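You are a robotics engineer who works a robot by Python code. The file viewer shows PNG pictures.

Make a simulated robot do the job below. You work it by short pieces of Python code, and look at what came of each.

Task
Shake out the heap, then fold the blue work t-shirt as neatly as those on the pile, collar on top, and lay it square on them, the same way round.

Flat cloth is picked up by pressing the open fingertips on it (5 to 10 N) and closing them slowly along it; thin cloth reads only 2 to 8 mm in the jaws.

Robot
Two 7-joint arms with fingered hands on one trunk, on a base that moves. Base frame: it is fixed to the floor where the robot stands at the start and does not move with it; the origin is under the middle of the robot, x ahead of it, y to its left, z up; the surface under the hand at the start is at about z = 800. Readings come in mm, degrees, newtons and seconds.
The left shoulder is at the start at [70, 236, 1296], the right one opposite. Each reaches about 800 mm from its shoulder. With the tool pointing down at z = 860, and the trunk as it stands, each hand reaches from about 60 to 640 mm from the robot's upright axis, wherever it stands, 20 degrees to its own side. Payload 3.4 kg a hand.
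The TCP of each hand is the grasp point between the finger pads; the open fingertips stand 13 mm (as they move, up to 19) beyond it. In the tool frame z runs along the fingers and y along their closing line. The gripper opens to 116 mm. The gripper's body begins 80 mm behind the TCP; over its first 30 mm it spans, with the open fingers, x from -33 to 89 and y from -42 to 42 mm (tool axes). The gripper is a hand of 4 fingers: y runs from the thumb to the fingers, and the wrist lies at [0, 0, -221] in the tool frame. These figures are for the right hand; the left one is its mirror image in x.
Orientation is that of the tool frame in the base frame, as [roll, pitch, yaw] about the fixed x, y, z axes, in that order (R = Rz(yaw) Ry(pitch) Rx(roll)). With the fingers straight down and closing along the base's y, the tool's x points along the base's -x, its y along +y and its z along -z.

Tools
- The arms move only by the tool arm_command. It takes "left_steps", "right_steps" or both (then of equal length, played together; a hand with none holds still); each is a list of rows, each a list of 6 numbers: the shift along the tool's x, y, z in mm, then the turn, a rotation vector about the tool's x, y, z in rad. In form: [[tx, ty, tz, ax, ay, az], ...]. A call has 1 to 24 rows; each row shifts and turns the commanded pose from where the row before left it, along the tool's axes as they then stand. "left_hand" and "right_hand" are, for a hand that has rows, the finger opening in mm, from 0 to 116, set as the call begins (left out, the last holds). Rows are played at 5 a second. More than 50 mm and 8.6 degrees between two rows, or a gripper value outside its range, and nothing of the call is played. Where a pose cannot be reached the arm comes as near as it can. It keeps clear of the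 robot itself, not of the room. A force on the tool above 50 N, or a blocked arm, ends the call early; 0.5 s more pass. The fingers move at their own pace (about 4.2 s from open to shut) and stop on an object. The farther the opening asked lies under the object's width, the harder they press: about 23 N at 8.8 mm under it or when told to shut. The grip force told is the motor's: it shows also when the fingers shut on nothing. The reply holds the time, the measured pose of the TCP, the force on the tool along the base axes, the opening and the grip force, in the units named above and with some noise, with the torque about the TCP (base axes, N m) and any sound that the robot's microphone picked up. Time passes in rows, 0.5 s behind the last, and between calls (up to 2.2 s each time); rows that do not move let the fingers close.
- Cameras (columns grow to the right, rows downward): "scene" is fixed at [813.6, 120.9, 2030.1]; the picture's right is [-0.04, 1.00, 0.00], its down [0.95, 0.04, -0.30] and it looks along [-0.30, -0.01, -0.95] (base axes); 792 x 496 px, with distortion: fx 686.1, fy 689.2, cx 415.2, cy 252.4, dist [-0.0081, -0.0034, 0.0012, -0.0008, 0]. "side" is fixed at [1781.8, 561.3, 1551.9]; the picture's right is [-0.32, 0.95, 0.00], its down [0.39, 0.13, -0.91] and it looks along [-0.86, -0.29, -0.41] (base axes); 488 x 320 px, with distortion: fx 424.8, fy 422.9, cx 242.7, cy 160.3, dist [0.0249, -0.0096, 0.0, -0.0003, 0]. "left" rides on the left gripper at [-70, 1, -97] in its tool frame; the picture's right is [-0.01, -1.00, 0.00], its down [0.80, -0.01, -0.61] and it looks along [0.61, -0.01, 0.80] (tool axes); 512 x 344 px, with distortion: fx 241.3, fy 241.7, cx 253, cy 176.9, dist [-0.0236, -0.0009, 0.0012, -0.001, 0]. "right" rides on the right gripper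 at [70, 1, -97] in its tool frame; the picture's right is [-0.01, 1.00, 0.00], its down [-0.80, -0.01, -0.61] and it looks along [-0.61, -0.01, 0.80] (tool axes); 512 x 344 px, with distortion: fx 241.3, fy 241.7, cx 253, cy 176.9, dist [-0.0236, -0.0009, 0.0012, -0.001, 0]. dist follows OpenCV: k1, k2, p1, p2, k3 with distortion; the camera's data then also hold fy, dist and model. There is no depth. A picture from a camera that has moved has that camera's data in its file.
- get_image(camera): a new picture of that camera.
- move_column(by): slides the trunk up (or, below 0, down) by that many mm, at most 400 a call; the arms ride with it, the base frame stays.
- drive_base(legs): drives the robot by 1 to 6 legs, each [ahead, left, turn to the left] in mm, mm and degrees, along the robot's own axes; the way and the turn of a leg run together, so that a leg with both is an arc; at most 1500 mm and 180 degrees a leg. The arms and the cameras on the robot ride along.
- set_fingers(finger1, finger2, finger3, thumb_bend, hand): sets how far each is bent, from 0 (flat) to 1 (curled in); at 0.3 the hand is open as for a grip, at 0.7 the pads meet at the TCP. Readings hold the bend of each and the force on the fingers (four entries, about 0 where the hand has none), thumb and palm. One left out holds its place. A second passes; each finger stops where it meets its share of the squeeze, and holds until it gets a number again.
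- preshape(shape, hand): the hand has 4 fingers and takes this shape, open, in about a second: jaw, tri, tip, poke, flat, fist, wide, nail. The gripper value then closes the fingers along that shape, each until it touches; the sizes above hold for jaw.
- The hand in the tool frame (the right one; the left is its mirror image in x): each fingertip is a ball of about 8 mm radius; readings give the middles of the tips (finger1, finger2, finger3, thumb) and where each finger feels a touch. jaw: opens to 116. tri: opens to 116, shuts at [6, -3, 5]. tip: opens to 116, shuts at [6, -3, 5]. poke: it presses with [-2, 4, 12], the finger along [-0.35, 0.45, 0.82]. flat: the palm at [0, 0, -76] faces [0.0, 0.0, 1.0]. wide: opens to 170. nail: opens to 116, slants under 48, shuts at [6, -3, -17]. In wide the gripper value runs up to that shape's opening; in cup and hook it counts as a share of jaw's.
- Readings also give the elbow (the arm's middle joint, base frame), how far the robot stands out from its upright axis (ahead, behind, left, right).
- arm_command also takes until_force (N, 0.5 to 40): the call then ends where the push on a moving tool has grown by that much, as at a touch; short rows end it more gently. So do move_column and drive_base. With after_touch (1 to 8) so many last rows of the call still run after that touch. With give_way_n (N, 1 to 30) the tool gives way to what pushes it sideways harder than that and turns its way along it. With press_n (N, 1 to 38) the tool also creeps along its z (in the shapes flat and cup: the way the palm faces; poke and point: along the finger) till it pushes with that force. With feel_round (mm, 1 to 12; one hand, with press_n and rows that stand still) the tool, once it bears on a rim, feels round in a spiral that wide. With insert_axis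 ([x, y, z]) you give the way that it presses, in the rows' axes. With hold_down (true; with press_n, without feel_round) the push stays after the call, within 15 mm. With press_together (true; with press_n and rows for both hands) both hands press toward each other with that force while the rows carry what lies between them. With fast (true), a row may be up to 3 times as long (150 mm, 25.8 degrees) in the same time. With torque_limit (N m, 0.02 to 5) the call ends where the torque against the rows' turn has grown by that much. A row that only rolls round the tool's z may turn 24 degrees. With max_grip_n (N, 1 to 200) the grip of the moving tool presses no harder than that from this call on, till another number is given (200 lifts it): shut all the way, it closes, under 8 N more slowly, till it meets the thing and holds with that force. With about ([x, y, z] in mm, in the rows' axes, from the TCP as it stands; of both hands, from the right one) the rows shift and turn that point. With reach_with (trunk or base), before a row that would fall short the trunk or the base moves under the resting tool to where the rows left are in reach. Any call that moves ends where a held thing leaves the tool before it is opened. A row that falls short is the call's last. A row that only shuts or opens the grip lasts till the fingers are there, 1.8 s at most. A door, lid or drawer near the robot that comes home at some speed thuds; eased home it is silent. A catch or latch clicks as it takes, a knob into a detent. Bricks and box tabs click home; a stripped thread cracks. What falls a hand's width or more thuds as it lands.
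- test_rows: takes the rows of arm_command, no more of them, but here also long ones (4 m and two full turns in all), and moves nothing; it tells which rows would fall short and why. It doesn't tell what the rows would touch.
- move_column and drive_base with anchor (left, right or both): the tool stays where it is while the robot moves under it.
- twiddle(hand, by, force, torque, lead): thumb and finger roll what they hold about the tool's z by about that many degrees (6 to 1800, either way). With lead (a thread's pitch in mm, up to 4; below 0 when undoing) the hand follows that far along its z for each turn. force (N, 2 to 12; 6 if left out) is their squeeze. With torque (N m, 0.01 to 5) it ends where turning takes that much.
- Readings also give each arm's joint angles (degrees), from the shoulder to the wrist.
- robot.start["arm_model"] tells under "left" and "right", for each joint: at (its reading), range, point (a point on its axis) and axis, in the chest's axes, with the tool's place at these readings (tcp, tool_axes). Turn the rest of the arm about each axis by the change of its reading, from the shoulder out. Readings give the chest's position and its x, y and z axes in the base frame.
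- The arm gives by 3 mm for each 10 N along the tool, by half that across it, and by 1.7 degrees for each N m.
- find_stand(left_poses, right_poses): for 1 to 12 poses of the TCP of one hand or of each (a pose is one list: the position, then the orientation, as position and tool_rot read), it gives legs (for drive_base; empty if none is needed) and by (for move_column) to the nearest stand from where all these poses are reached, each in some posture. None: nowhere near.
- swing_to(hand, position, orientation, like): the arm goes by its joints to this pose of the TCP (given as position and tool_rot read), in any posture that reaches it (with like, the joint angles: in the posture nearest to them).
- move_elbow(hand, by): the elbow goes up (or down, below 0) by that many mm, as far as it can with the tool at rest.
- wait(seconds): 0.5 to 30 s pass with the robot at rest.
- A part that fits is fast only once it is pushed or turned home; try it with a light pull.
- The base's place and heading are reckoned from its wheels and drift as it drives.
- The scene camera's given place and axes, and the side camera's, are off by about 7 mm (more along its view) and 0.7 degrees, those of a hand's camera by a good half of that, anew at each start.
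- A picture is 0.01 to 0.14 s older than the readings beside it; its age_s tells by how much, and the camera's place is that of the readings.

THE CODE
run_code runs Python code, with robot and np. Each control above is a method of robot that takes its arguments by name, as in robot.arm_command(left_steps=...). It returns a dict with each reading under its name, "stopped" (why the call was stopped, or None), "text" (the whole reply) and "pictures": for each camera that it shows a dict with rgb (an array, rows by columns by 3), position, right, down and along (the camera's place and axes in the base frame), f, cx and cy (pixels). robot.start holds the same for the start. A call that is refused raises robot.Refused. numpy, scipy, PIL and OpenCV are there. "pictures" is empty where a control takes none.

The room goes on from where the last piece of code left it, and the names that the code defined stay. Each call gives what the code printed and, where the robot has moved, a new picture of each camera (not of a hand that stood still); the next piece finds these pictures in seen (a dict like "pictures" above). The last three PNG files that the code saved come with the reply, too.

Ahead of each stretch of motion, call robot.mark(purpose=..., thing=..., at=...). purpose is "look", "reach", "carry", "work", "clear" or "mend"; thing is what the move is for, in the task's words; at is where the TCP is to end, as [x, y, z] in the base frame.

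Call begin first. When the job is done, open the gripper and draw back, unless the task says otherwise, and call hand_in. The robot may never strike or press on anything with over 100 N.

Request:
begin()

```text
The code runs in /workdir/runs/start0.
time_s: 0.0
left_position: [493.7, 318.6, 1000.1]
left_tool_rot: [-179.8, -0.2, 179.9]
left_contact_force: [0.0, 0.0, 0.0]
left_torque: [0.0, 0.0, 0.0]
left_grip_width: 115.9
left_finger_force: 0.0
left_shape: jaw
left_bend: [0.3, 0.3, 0.3, 0.3]
left_finger forces: [0.0, 0.1, 0.0, 0.1, 0.1, 0.0]
left_fingertips: [[-19.3, 66.2, 5.3], [19.5, 65.6, 4.3], [19.0, -65.5, 5.2], [-18.9, -66.1, 3.9]]
left_joint angles: [31.4, 33.8, -15.3, 94.3, 41.4, -115.4, 106.7]
left_elbow: [214.0, 382.0, 1113.0]
right_position: [468.0, -99.5, 1042.1]
right_tool_rot: [180.0, -0.1, 179.9]
right_contact_force: [0.0, 0.0, 0.0]
right_torque: [0.0, 0.0, 0.0]
right_grip_width: 115.9
right_finger_force: 0.1
right_shape: jaw
right_bend: [0.3, 0.3, 0.3, 0.3]
right_finger forces: [0.0, 0.1, 0.0, 0.0, 0.0, 0.1]
right_fingertips: [[19.7, 66.6, 4.1], [-19.4, 65.9, 4.8], [-19.0, -66.2, 5.0], [19.8, -65.7, 4.8]]
right_joint angles: [62.4, 28.7, -62.1, 99.1, -112.5, 106.2, 151.2]
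right_elbow: [300.0, -345.0, 1191.0]
trunk travel left (down, up): [-802.0, 138.0]
robot x, y, heading: [3.6, 1.8, 0.1]
stands out: [590.0, 260.0, 450.0, 420.0]
chest position: [3.8, 0.7, 1295.7]
chest axes: [[1.0, 0.0, -0.0029], [0.0, 1.0, -0.0005], [0.0029, 0.0005, 1.0]]
at 0 s; pictures: scene, right, left, side
```

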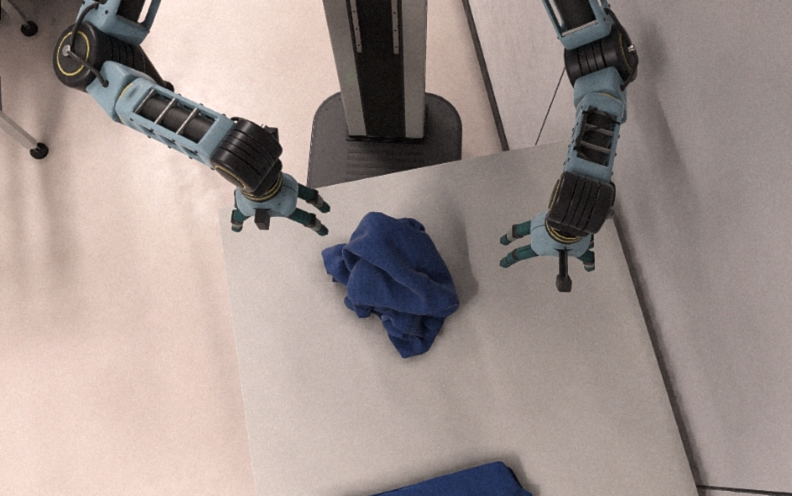

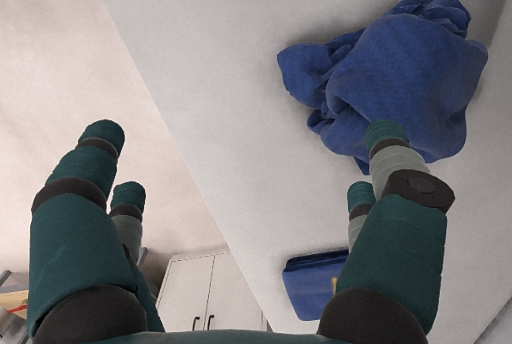

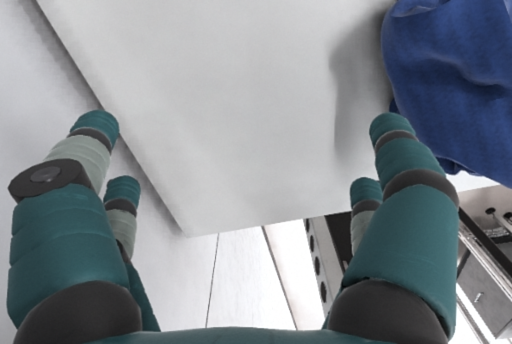

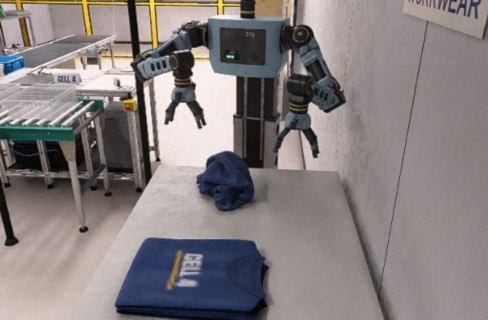

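```python
import cv2, json
from PIL import Image
from scipy.spatial.transform import Rotation as Rot
S=robot.start
print(S.keys())
for k,v in S['pictures'].items():
    print(k,{a:b for a,b in v.items() if a!='rgb'})
def save(img,name,scale=2,crop=None):
    a=img
    if crop: a=a[crop[1]:crop[3],crop[0]:crop[2]]
    a=cv2.resize(np.ascontiguousarray(a),None,fx=scale,fy=scale,interpolation=cv2.INTER_CUBIC)
    Image.fromarray(a).save(name)
P0=S['pictures']
save(P0['side']['rgb'],'a.png',4,(80,140,400,320))
save(P0['scene']['rgb'],'b.png',2)
save(P0['right']['rgb'],'c.png',3)
print(S['arm_model'])
```

```text
dict_keys(['stopped', 'text', 'time_s', 'left_position', 'left_tool_rot', 'left_contact_force', 'left_torque', 'left_grip_width', 'left_finger_force', 'left_shape', 'left_bend', 'left_finger forces', 'left_fingertips', 'left_joint angles', 'left_elbow', 'right_position', 'right_tool_rot', 'right_contact_force', 'right_torque', 'right_grip_width', 'right_finger_force', 'right_shape', 'right_bend', 'right_finger forces', 'right_fingertips', 'right_joint angles', 'right_elbow', 'trunk travel left (down, up)', 'robot x, y, heading', 'stands out', 'chest position', 'chest axes', 'pictures', 'arm_model'])
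scene {'position': array([ 813.6,  120.9, 2030.1]), 'right': array([-0.0412,  0.9991,  0.    ]), 'down': array([ 0.954 ,  0.0394, -0.2973]), 'along': array([-0.2971, -0.0123, -0.9548]), 'f': 686.1, 'cx': 415.2, 'cy': 252.4, 'fy': 689.2, 'dist': array([-0.0081, -0.0034,  0.0012, -0.0008,  0.    ]), 'model': 'radial', 'age_s': 0.024}
right {'position': array([ 397.6,  -99.3, 1139. ]), 'right': array([ 0.0086,  0.9999, -0.0011]), 'down': array([ 0.7955, -0.0062,  0.6059]), 'along': array([ 0.6058, -0.0061, -0.7956]), 'f': 241.3, 'cx': 253.0, 'cy': 176.9, 'fy': 241.7, 'dist': array([-0.0236, -0.0009,  0.0012, -0.001 ,  0.    ]), 'model': 'radial', 'age_s': 0.029}
left {'position': array([ 564.2,  319.5, 1096.9]), 'right': array([ 0.009 , -1.    ,  0.0034]), 'down': array([-0.7935, -0.005 ,  0.6086]), 'along': array([-0.6085, -0.0081, -0.7935]), 'f': 241.3, 'cx': 253.0, 'cy': 176.9, 'fy': 241.7, 'dist': array([-0.0236, -0.0009,  0.0012, -0.001 ,  0.    ]), 'model': 'radial', 'age_s': 0.023}
side {'position': array([1781.8,  561.3, 1551.9]), 'right': array([-0.3221,  0.9467,  0.    ]), 'down': array([ 0.3903,  0.1328, -0.9111]), 'along': array([-0.8625, -0.2935, -0.4122]), 'f': 424.8, 'cx': 242.7, 'cy': 160.3, 'fy': 422.9, 'dist': array([ 0.0249, -0.0096,  0.    , -0.0003,  0.    ]), 'model': 'radial', 'age_s': 0.045}
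{'left': {'at': [31.35, 33.85, -15.31, 94.32, 41.43, -115.36, 106.74], 'range': [[-66.0, 170.0], [-23.0, 147.0], [-147.0, 147.0], [2.0, 144.0], [-164.0, 164.0], [-115.0, 115.0], [-172.0, 172.0]], 'point': [[66.2, 168.5, 0.4], [66.2, 235.4, 0.4], [101.8, 281.1, -57.6], [210.7, 381.5, -182.3], [309.0, 371.7, -159.8], [487.3, 317.8, -70.9], [487.4, 317.7, -125.9]], 'axis': [[0.0, -1.0, -0.0005], [0.8525, -0.0003, 0.5228], [-0.4342, -0.5574, 0.7077], [0.0558, -0.8007, -0.5965], [-0.8638, 0.2609, -0.431], [-0.2895, -0.9572, 0.0009], [-0.0026, 0.0017, 1.0]], 'slides': [False, False, False, False, False, False, False], 'tcp': [487.8, 317.5, -292.3], 'tool_axes': [[-1.0, 0.0014, -0.0026], [0.0015, 1.0, -0.0017], [0.0026, -0.0017, -1.0]]}, 'right': {'at': [62.38, 28.73, -62.11, 99.09, -112.51, 106.16, 151.21], 'range': [[-66.0, 170.0], [-23.0, 147.0], [-147.0, 147.0], [2.0, 144.0], [-164.0, 164.0], [-115.0, 115.0], [-172.0, 172.0]], 'point': [[66.2, -169.9, 0.2], [66.2, -236.8, 0.2], [130.1, -276.2, -33.0], [296.0, -346.0, -104.2], [365.6, -274.4, -87.4], [461.1, -100.8, -29.4], [461.3, -100.8, -84.4]], 'axis': [[0.0, -1.0, -0.0005], [-0.461, 0.0005, -0.8874], [0.7781, -0.4805, -0.4045], [0.208, -0.4106, 0.8878], [0.4623, 0.8411, 0.2807], [-0.8759, 0.4825, -0.0029], [0.0037, 0.0007, -1.0]], 'slides': [False, False, False, False, False, False, False], 'tcp': [461.9, -100.7, -250.9], 'tool_axes': [[-1.0, 0.001, -0.0037], [0.001, 1.0, 0.0007], [0.0037, 0.0007, -1.0]]}}
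at 0 s; pictures: a.png, b.png, c.png
```

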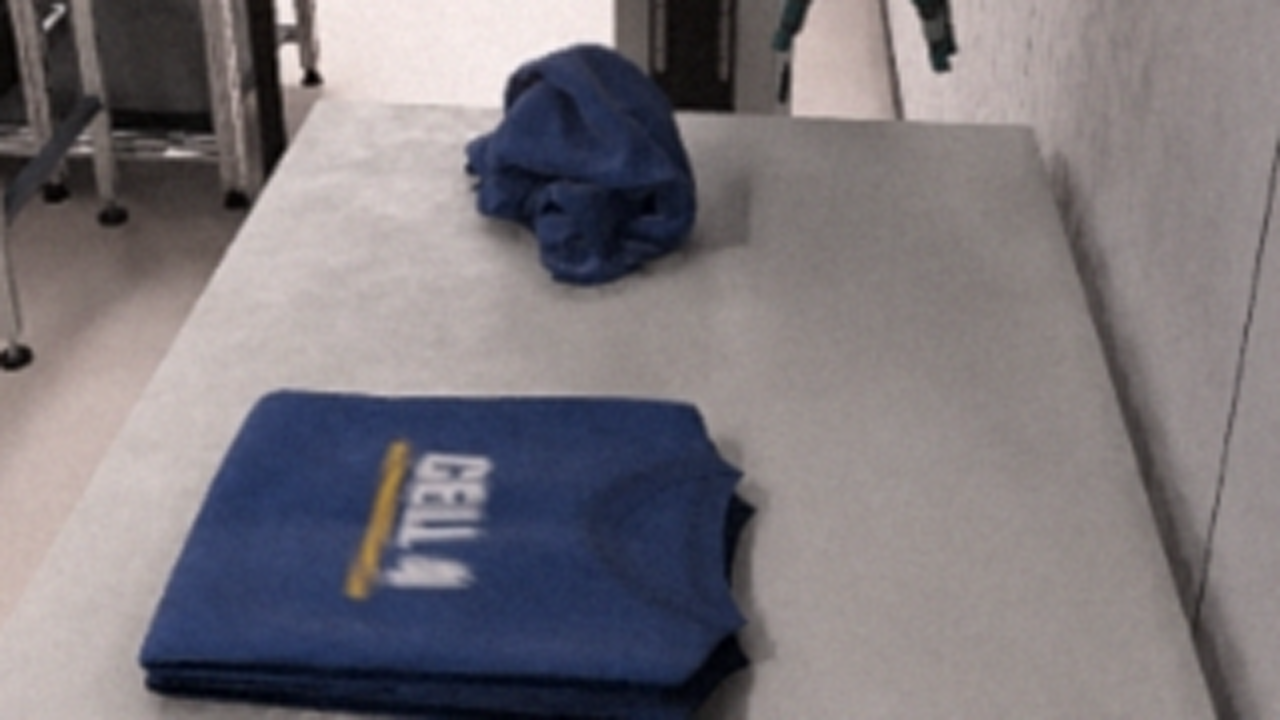

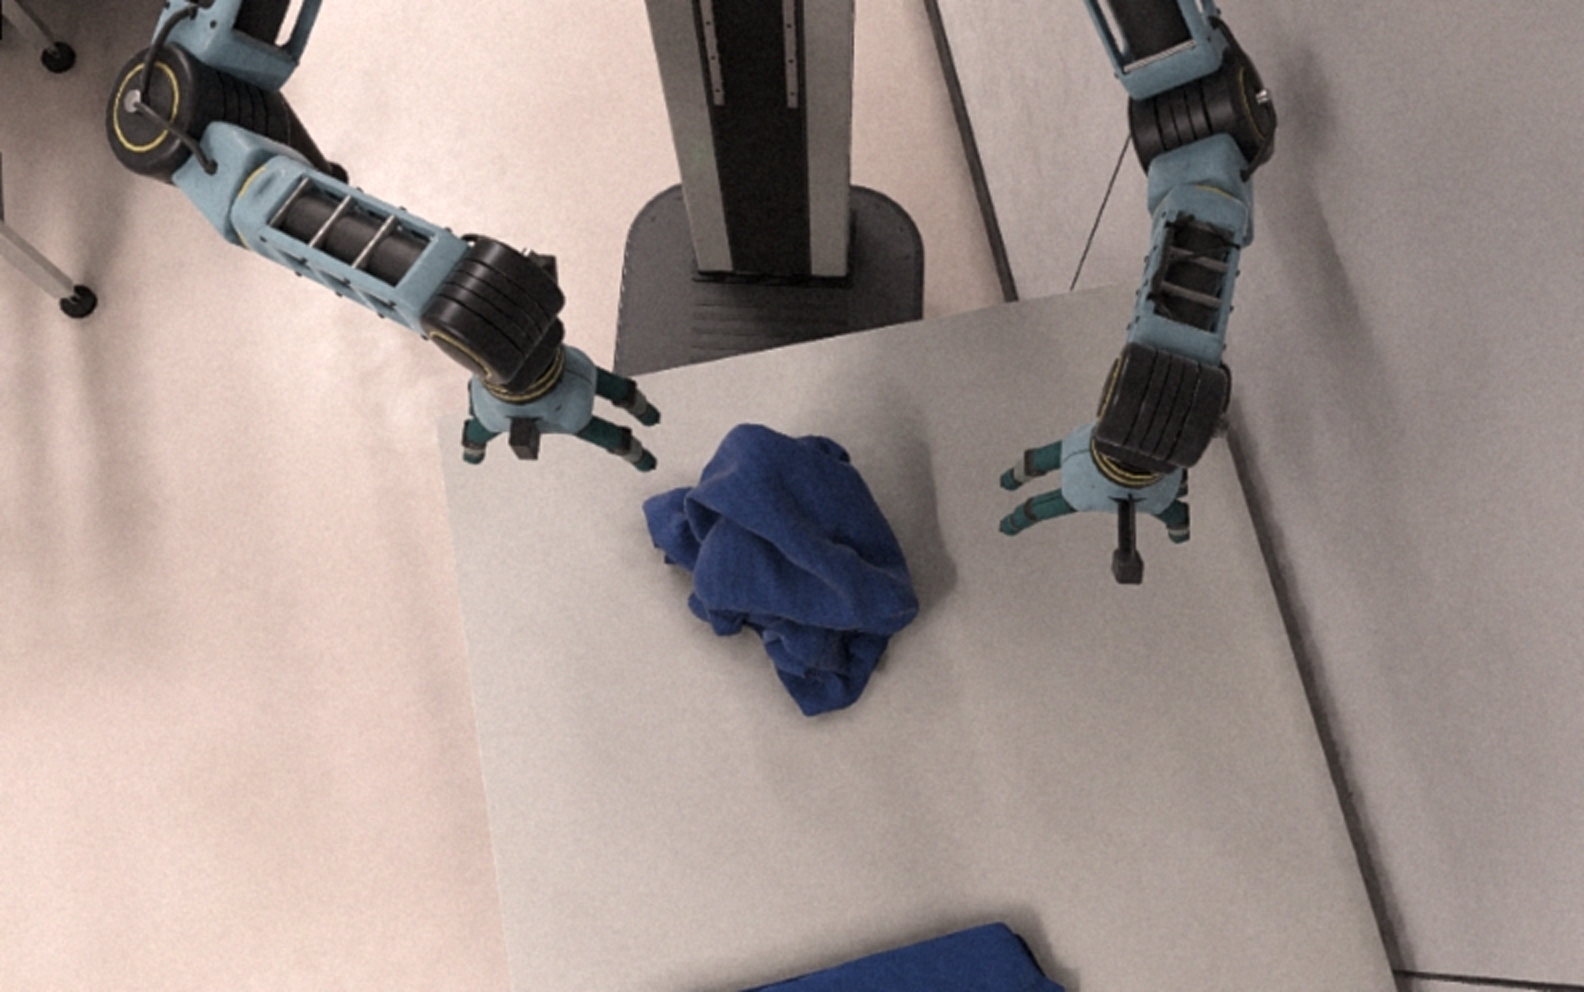

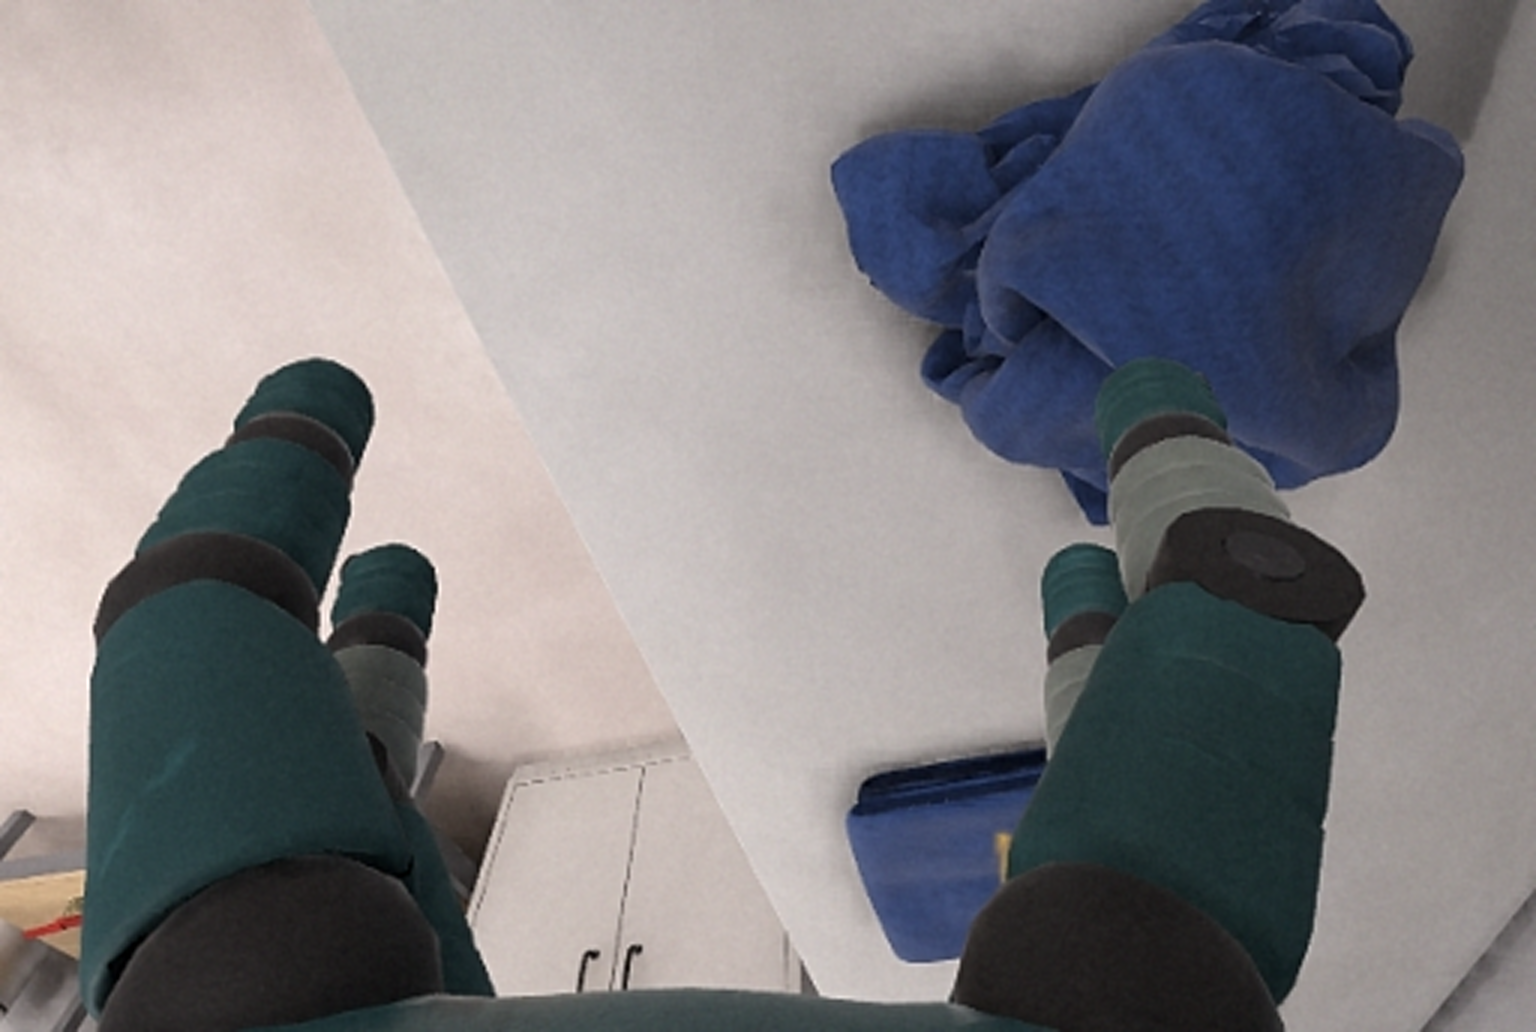

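```python
def camM(c):
    return np.array([c['right'],c['down'],c['along']],float)
def Kd(c):
    return np.array([[c['f'],0,c['cx']],[0,c.get('fy',c['f']),c['cy']],[0,0,1.]]), np.array(c.get('dist',[0]*5),float)
def proj(c,P):
    P=np.atleast_2d(np.array(P,float)); q=(P-c['position'])@camM(c).T
    K,d=Kd(c)
    z=np.maximum(q[:,2],1e-3)
    x=q[:,0]/z;y=q[:,1]/z;r2=x*x+y*y
    k1,k2,p1,p2,k3=d
    rad=1+k1*r2+k2*r2**2+k3*r2**3
    xd=x*rad+2*p1*x*y+p2*(r2+2*x*x); yd=y*rad+p1*(r2+2*y*y)+2*p2*x*y
    uv=np.stack([K[0,0]*xd+K[0,2],K[1,1]*yd+K[1,2]],1)
    uv[(q[:,2]<1)|(r2>3)]=-1000
    return uv
def ray(c,uv):
    K,d=Kd(c)
    n=cv2.undistortPoints(np.array(uv,float).reshape(-1,1,2),K,d).reshape(-1,2)
    v=np.c_[n,np.ones(len(n))]@camM(c)
    return v/np.linalg.norm(v,axis=1)[:,None]
def onz(c,uv,z=800):
    v=ray(c,uv); t=(z-c['position'][2])/v[:,2]
    return c['position']+v*t[:,None]
def tri(obs):
    A=np.zeros((3,3));b=np.zeros(3)
    for c,uv in obs:
        v=ray(c,uv)[0];M=np.eye(3)-np.outer(v,v);A+=M;b+=M@c['position']
    p=np.linalg.solve(A,b)
    return p,[float(np.linalg.norm(np.cross(p-c['position'],ray(c,uv)[0]))) for c,uv in obs]
def topview(c,z=800,xr=(150,1500),yr=(-400,800),s=1.0,grid=100,gain=1.0):
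    xs=np.arange(xr[0],xr[1],1/s);ys=np.arange(yr[0],yr[1],1/s)
    X,Y=np.meshgrid(xs,ys,indexing='ij')
    uv=proj(c,np.c_[X.ravel(),Y.ravel(),np.full(X.size,z)]).reshape(len(xs),len(ys),2).astype(np.float32)
    im=cv2.remap(c['rgb'],uv[...,0],uv[...,1],cv2.INTER_CUBIC)
    im=np.clip(im*gain,0,255).astype(np.uint8)
    if grid:
        for x in range(int(np.ceil(xr[0]/grid)*grid),xr[1],grid):
            r=int((x-xr[0])*s); cv2.putText(im,str(x),(2,r-2),0,0.45,(255,0,0),1)
            for y in range(int(np.ceil(yr[0]/grid)*grid),yr[1],grid):
                cc=int((y-yr[0])*s); cv2.drawMarker(im,(cc,r),(255,60,0),0,7,1)
        for y in range(int(np.ceil(yr[0]/grid)*grid),yr[1],grid):
            cc=int((y-yr[0])*s); cv2.putText(im,str(y),(cc-12,14),0,0.45,(255,0,0),1)
    return im
Image.fromarray(topview(P0['scene'],s=0.8)).save('a.png')
Image.fromarray(topview(P0['side'],s=0.8)).save('b.png')
Image.fromarray(topview(P0['right'],s=0.8)).save('c.png')
print(onz(P0['scene'],[[219,209],[560,141],[256,495],[697,495],[614,215]]))
print(onz(P0['side'],[[80+322/4,140+98/4],[80+1030/4,140+126/4],[80,140+630/4],[80+1215/4,319]]))
```

```text
[[ 359.54147184 -274.05894335  800.        ]
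 [ 189.09771919  382.09044481  800.        ]
 [ 869.53624978 -146.38280303  800.        ]
 [ 839.41458602  600.59265444  800.        ]
 [ 340.49843381  481.95931867  800.        ]]
[[ 360.30458424 -286.86772143  800.        ]
 [ 189.46154032  425.26826248  800.        ]
 [1127.96364598  -89.44632903  800.        ]
 [ 958.98573577  630.05830443  800.        ]]
at 0 s; pictures: a.png, b.png, c.png
```

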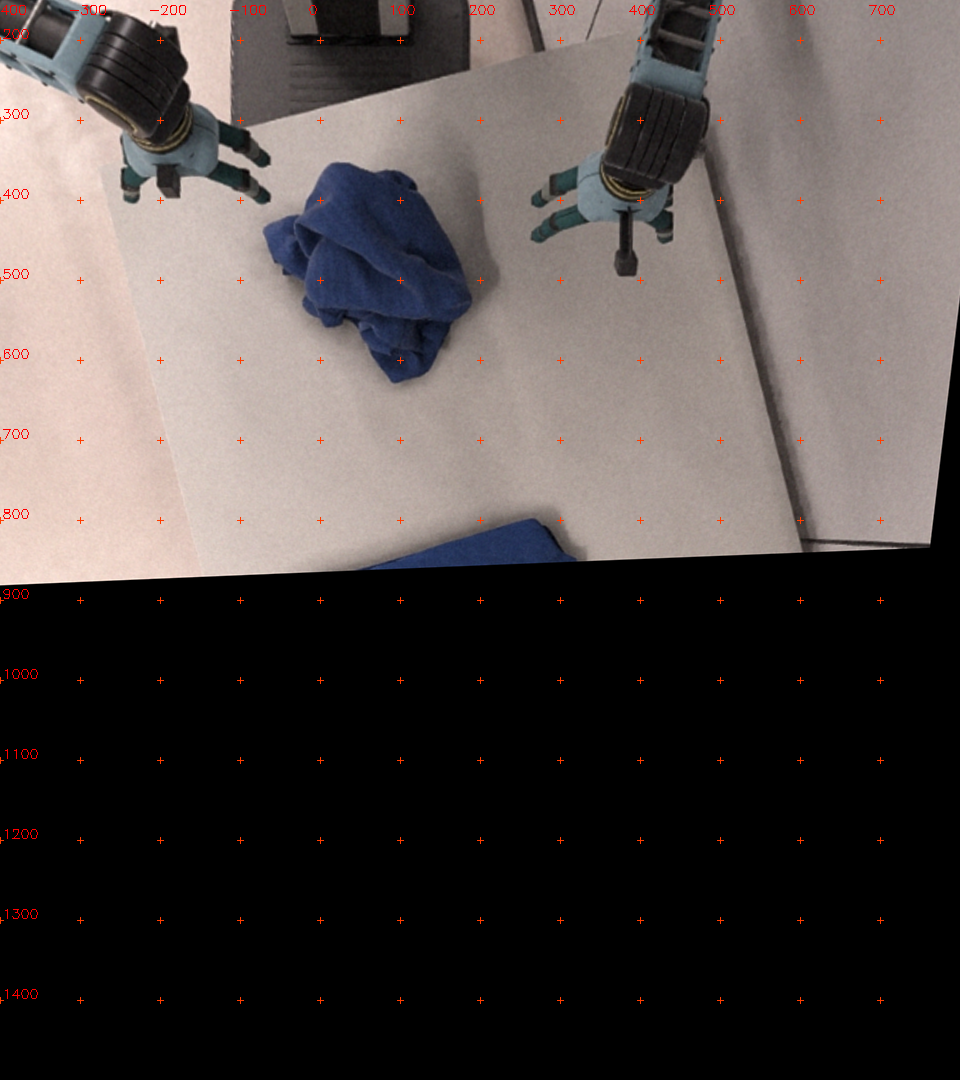

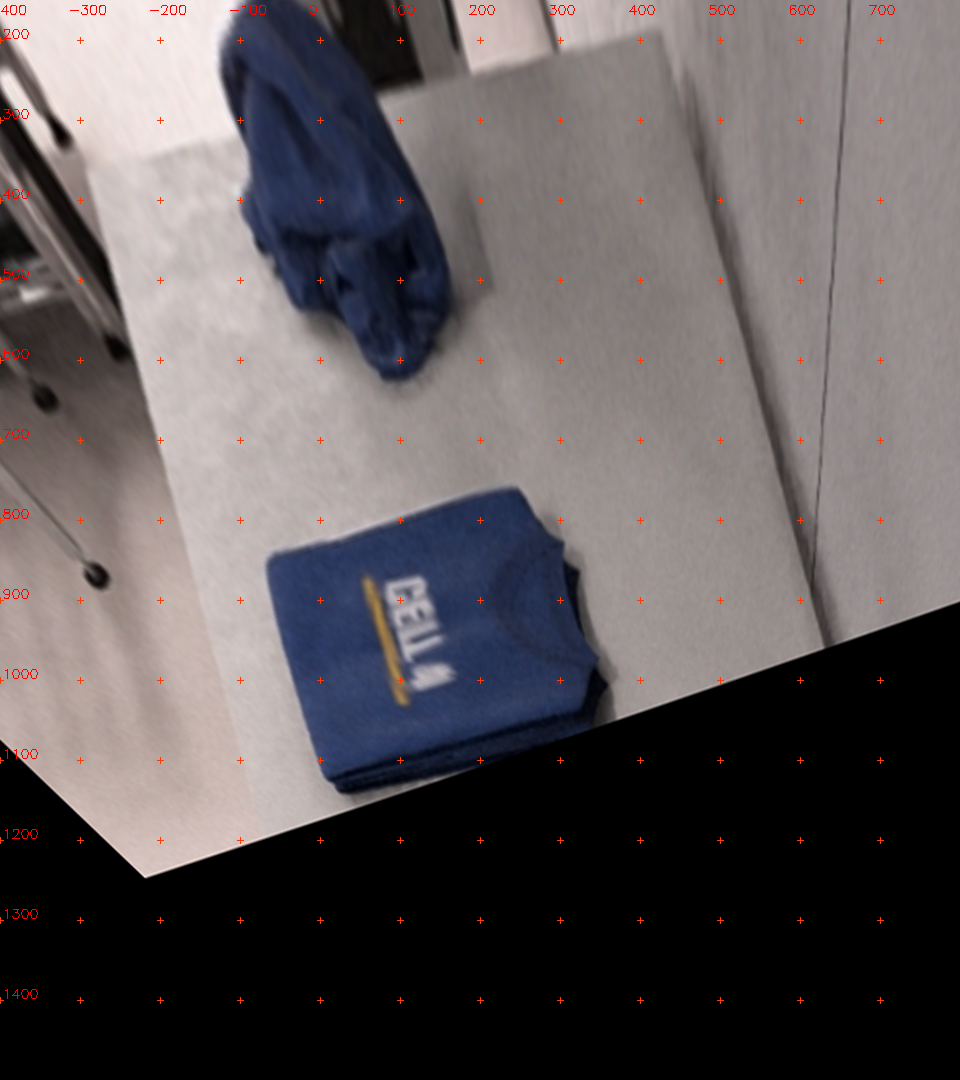

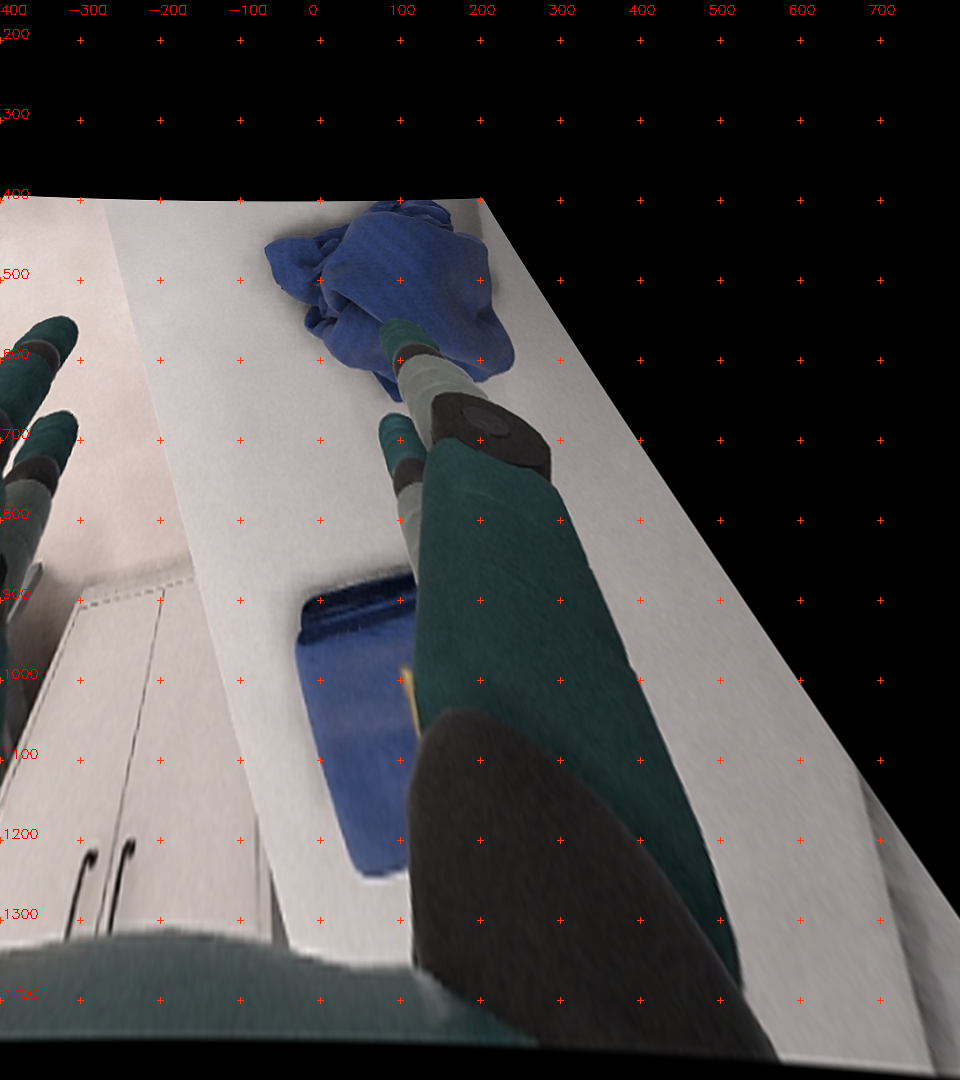

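```python
import time
def snap(cam,n=4):
    acc=None
    for i in range(n):
        r=robot.get_image(camera=cam); c=r['pictures'][cam]
        acc=c['rgb'].astype(float) if acc is None else acc+c['rgb']
    c=dict(c); c['rgb']=(acc/n).round().astype(np.uint8); return c
t=time.time()
sc=snap('scene',6); sd=snap('side',6); rc=snap('right',4); lc=snap('left',4)
print(time.time()-t, robot.get_image(camera='side')['text'])
def enh(img,g=0.6,k=2.2):
    a=img.astype(float)/255
    return (np.clip(a*k,0,1)**g*255).astype(np.uint8) if g!=1 else np.clip(img*k,0,255).astype(np.uint8)
save(enh(sc['rgb'],1,2.0),'a.png',6,(300,195,480,370))
save(sd['rgb'],'b.png',3)
save(lc['rgb'],'c.png',3)
print('wall floor',onz(sc,[[465,0],[503,150]],0), onz(sc,[[470,0],[508,148]],60))
print('legs',onz(sd,[[12,241],[83,228],[107,193],[93,188],[139,190],[158,159]],0))
print('legs scene',onz(sc,[[29,28],[39,151]],0))
```

```text
9.445219039916992 taken
wall floor [[-7.47828038e+02  2.31387871e+02 -2.27373675e-13]
 [-1.76932680e+02  3.65778096e+02  2.27373675e-13]] [[-702.40696235  245.12834969   60.        ]
 [-155.24514153  374.31745206   60.        ]]
legs [[  149.7911915  -1504.95484034     0.        ]
 [ -110.37386433 -1183.45668339     0.        ]
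 [ -565.73643746 -1319.86083402     0.        ]
 [ -599.87610401 -1469.81223602     0.        ]
 [ -684.69333306 -1117.09176405     0.        ]
 [-1249.0106056  -1267.50236573     0.        ]]
legs scene [[-5.74195868e+02 -1.27471644e+03  2.27373675e-13]
 [-1.12570172e+02 -1.14293238e+03  0.00000000e+00]]
at 0 s; pictures: a.png, b.png, c.png
```

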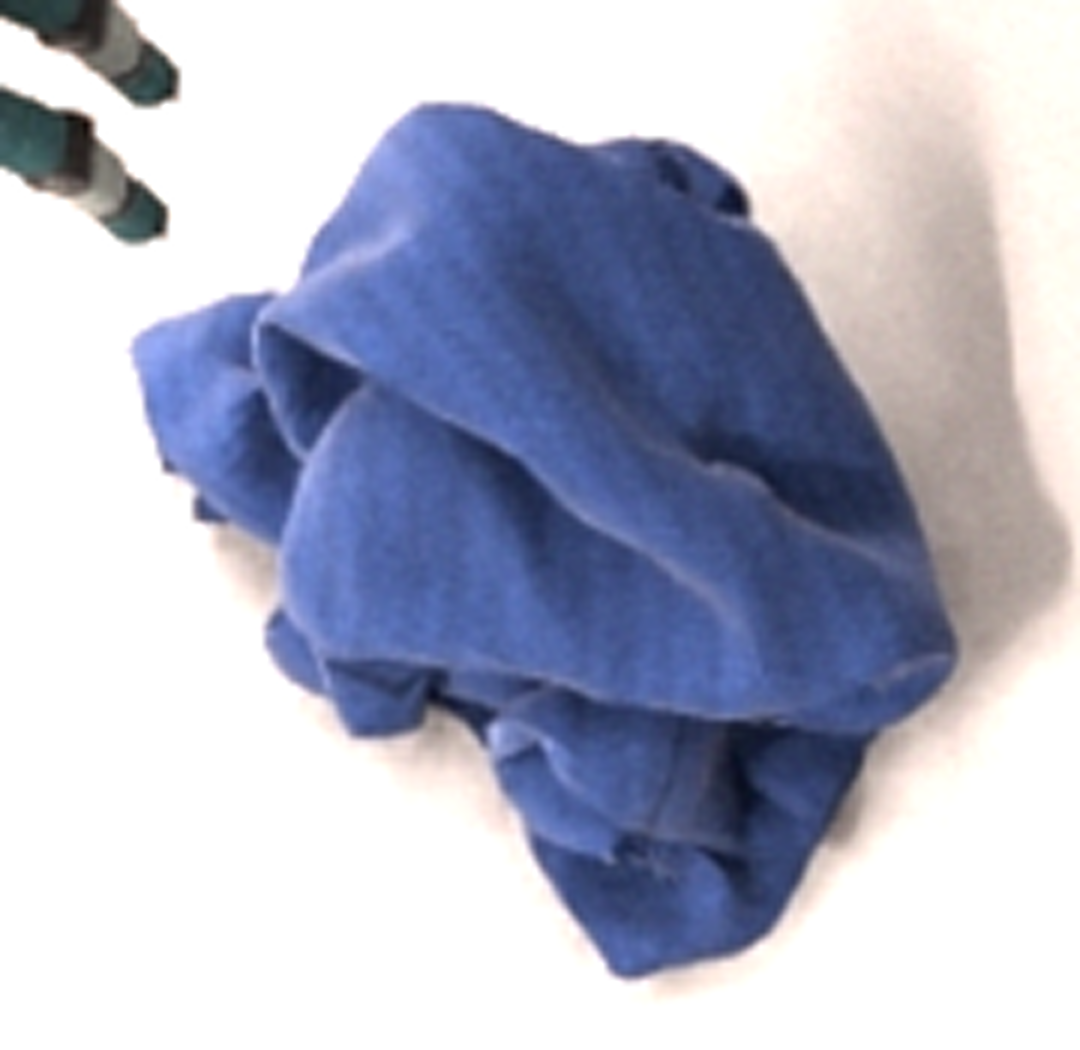

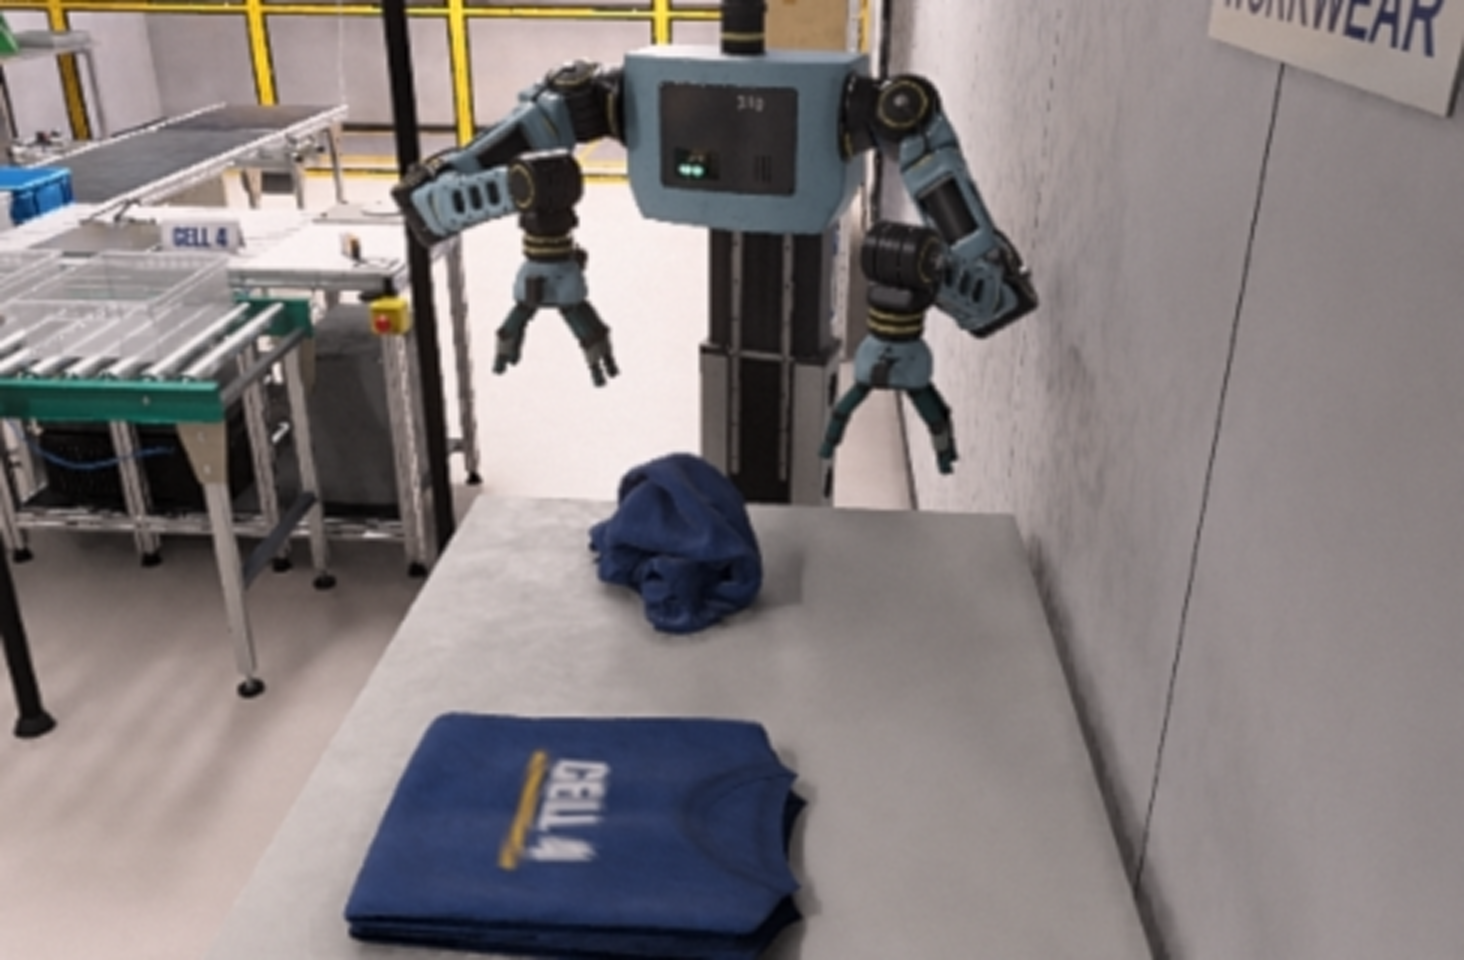

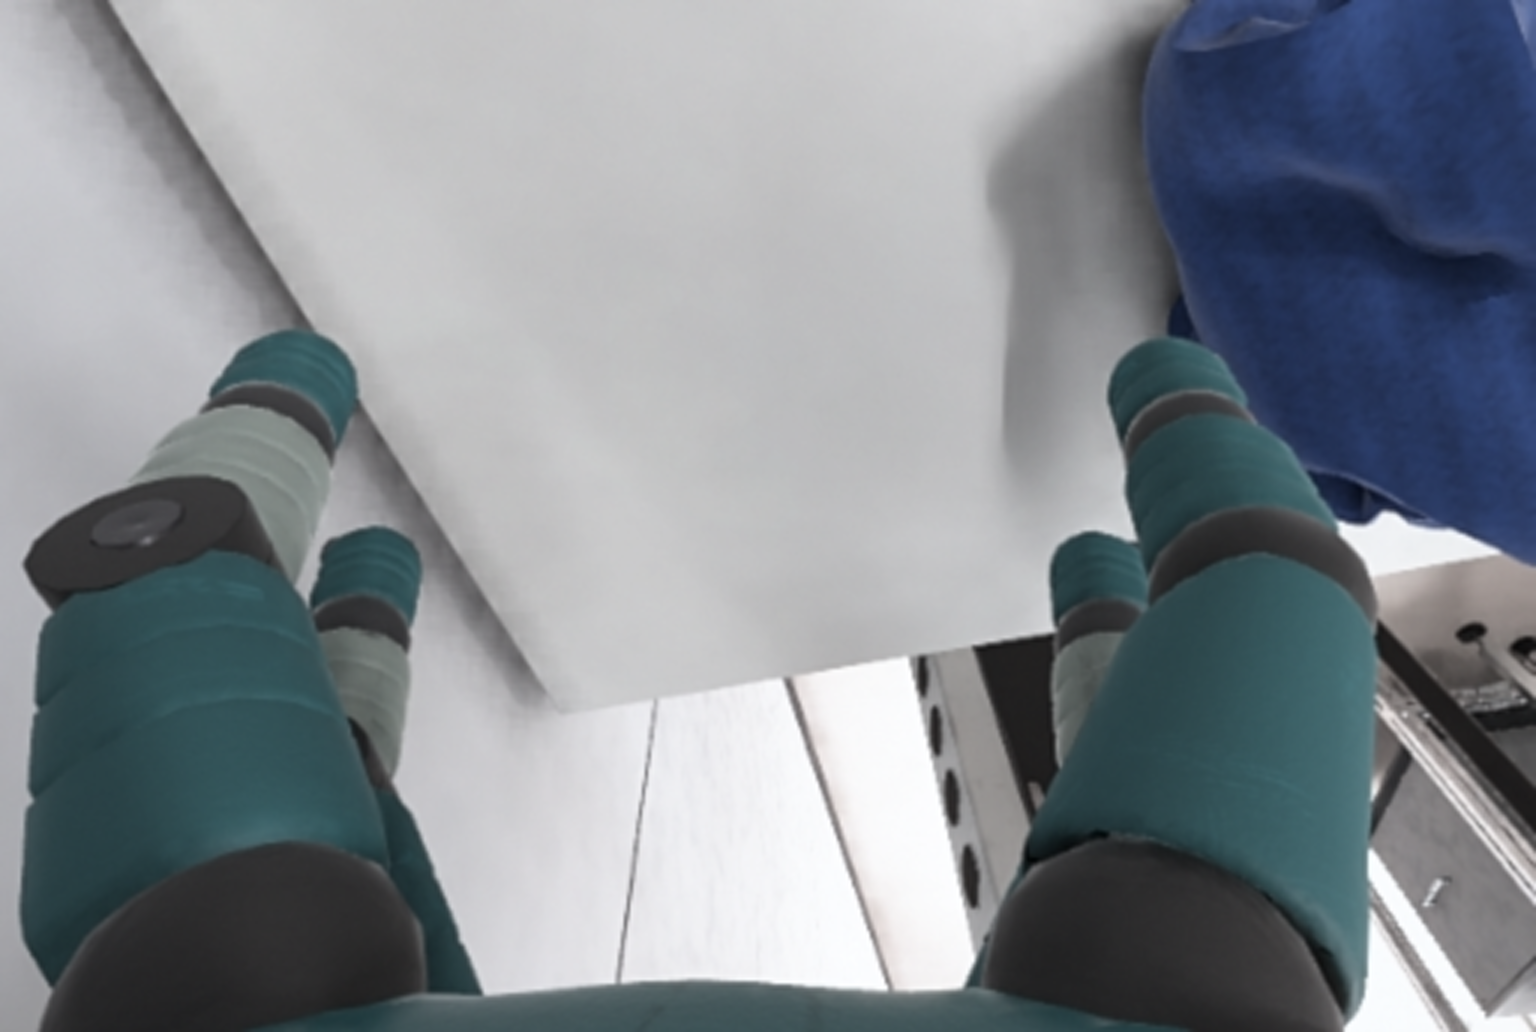

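```python
save(enh(rc['rgb'],1,2.0),'a.png',6,(265,0,500,185))
save(enh(sd['rgb'],1,2.2),'b.png',12,(185,140,265,220))
TH=np.radians(13.8); C0=np.array([360.,-280.])
U=np.array([np.cos(TH),np.sin(TH),0]);V=np.array([-np.sin(TH),np.cos(TH),0]);Z=np.array([0,0,1.])
def W(u,v,z): return np.r_[C0,0]+u*U+v*V+z*Z
def T(p):
    p=np.atleast_2d(np.array(p,float))-np.r_[C0,0]
    return np.squeeze(np.stack([p@U,p@V,p[:,2]],1))
np.set_printoptions(precision=1,suppress=True)
def tview(c,z=800,ur=(-150,950),vr=(-150,850),s=1.0,grid=100,gain=1.0):
    xs=np.arange(ur[0],ur[1],1/s);ys=np.arange(vr[0],vr[1],1/s)
    X,Y=np.meshgrid(xs,ys,indexing='ij')
    P=np.r_[C0,z]+X.ravel()[:,None]*U+Y.ravel()[:,None]*V
    uv=proj(c,P).reshape(len(xs),len(ys),2).astype(np.float32)
    im=cv2.remap(c['rgb'],uv[...,0],uv[...,1],cv2.INTER_CUBIC)
    im=np.clip(im*gain,0,255).astype(np.uint8)
    if grid:
        for x in range(int(np.ceil(ur[0]/grid)*grid),ur[1],grid):
            r=int((x-ur[0])*s); cv2.putText(im,str(x),(2,r+4),0,0.45,(255,0,0),1)
            for y in range(int(np.ceil(vr[0]/grid)*grid),vr[1],grid):
                cc=int((y-vr[0])*s); cv2.drawMarker(im,(cc,r),(255,60,0),0,7,1)
        for y in range(int(np.ceil(vr[0]/grid)*grid),vr[1],grid):
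            cc=int((y-vr[0])*s); cv2.putText(im,str(y),(cc-12,14),0,0.45,(255,0,0),1)
    return im
Image.fromarray(tview(sd,835,(500,900),(50,550),s=2.5,grid=50,gain=1.8)).save('c.png')
print('table scene',T(onz(sc,[[219,209],[560,141],[256,495],[697,495],[614,215]])))
print('table side',T(onz(sd,[[80+322/4,140+98/4],[80+1030/4,140+126/4],[80,140+630/4],[80+1215/4,319]])))
print('table left',T(onz(lc,[[187,237],[36,0],[345,211]])))
print('table right',T(onz(rc,[[103,0],[272,330],[480,343],[511,298]])))
p,e=tri([(sc,[500,462]),(sd,[253.5,241])]);print('pile corner',T(p),e)
p,e=tri([(rc,[282.5,272]),(sd,[147.5,238])]);print('pile corner2',T(p),e)
p,e=tri([(rc,[299,320]),(sd,[115.5,305])]);print('pile corner3',T(p),e)
p,e=tri([(rc,[278,55]),(sc,[322,253])]);print('heap left tip',p,e)
p,e=tri([(rc,[327,90]),(sc,[342.5,249])]);print('heap ridge start',p,e)
p,e=tri([(rc,[452,119]),(sc,[420,273])]);print('heap dimple',p,e)
```

```text
table scene [[  1.    5.9 800. ]
 [ -8.  683.7 800. ]
 [526.7   8.2 800. ]
 [675.6 740.8 800. ]
 [162.8 744.6 800. ]]
table side [[ -1.3  -6.7 800. ]
 [  2.6 725.6 800. ]
 [791.2   1.9 800. ]
 [798.8 740.9 800. ]]
table left [[  7.8 741.2 800. ]
 [390.4 746.4 800. ]
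 [  9.1 445.4 800. ]]
table right [[  39.1   -1.5  800. ]
 [ 990.6    2.3  800. ]
 [1356.7  776.8  800. ]
 [ 967.   748.1  800. ]]
pile corner [556.6 420.8 830. ] [1.0833800943197511, 1.0833800943196643]
pile corner2 [577.4 110.3 837.2] [2.6946715441431994, 2.6946715441432416]
pile corner3 [843.8 113.1 834.5] [3.0782686753396047, 3.0782686753395896]
heap left tip [451.5 -67.8 834.7] [3.9055457757500194, 3.9055457757500642]
heap ridge start [467.1 -24.  907.2] [6.69173736513429, 6.691737365134278]
heap dimple [500.9 114.3 900.8] [2.8939740590891345, 2.8939740590892713]
at 0 s; pictures: a.png, b.png, c.png
```

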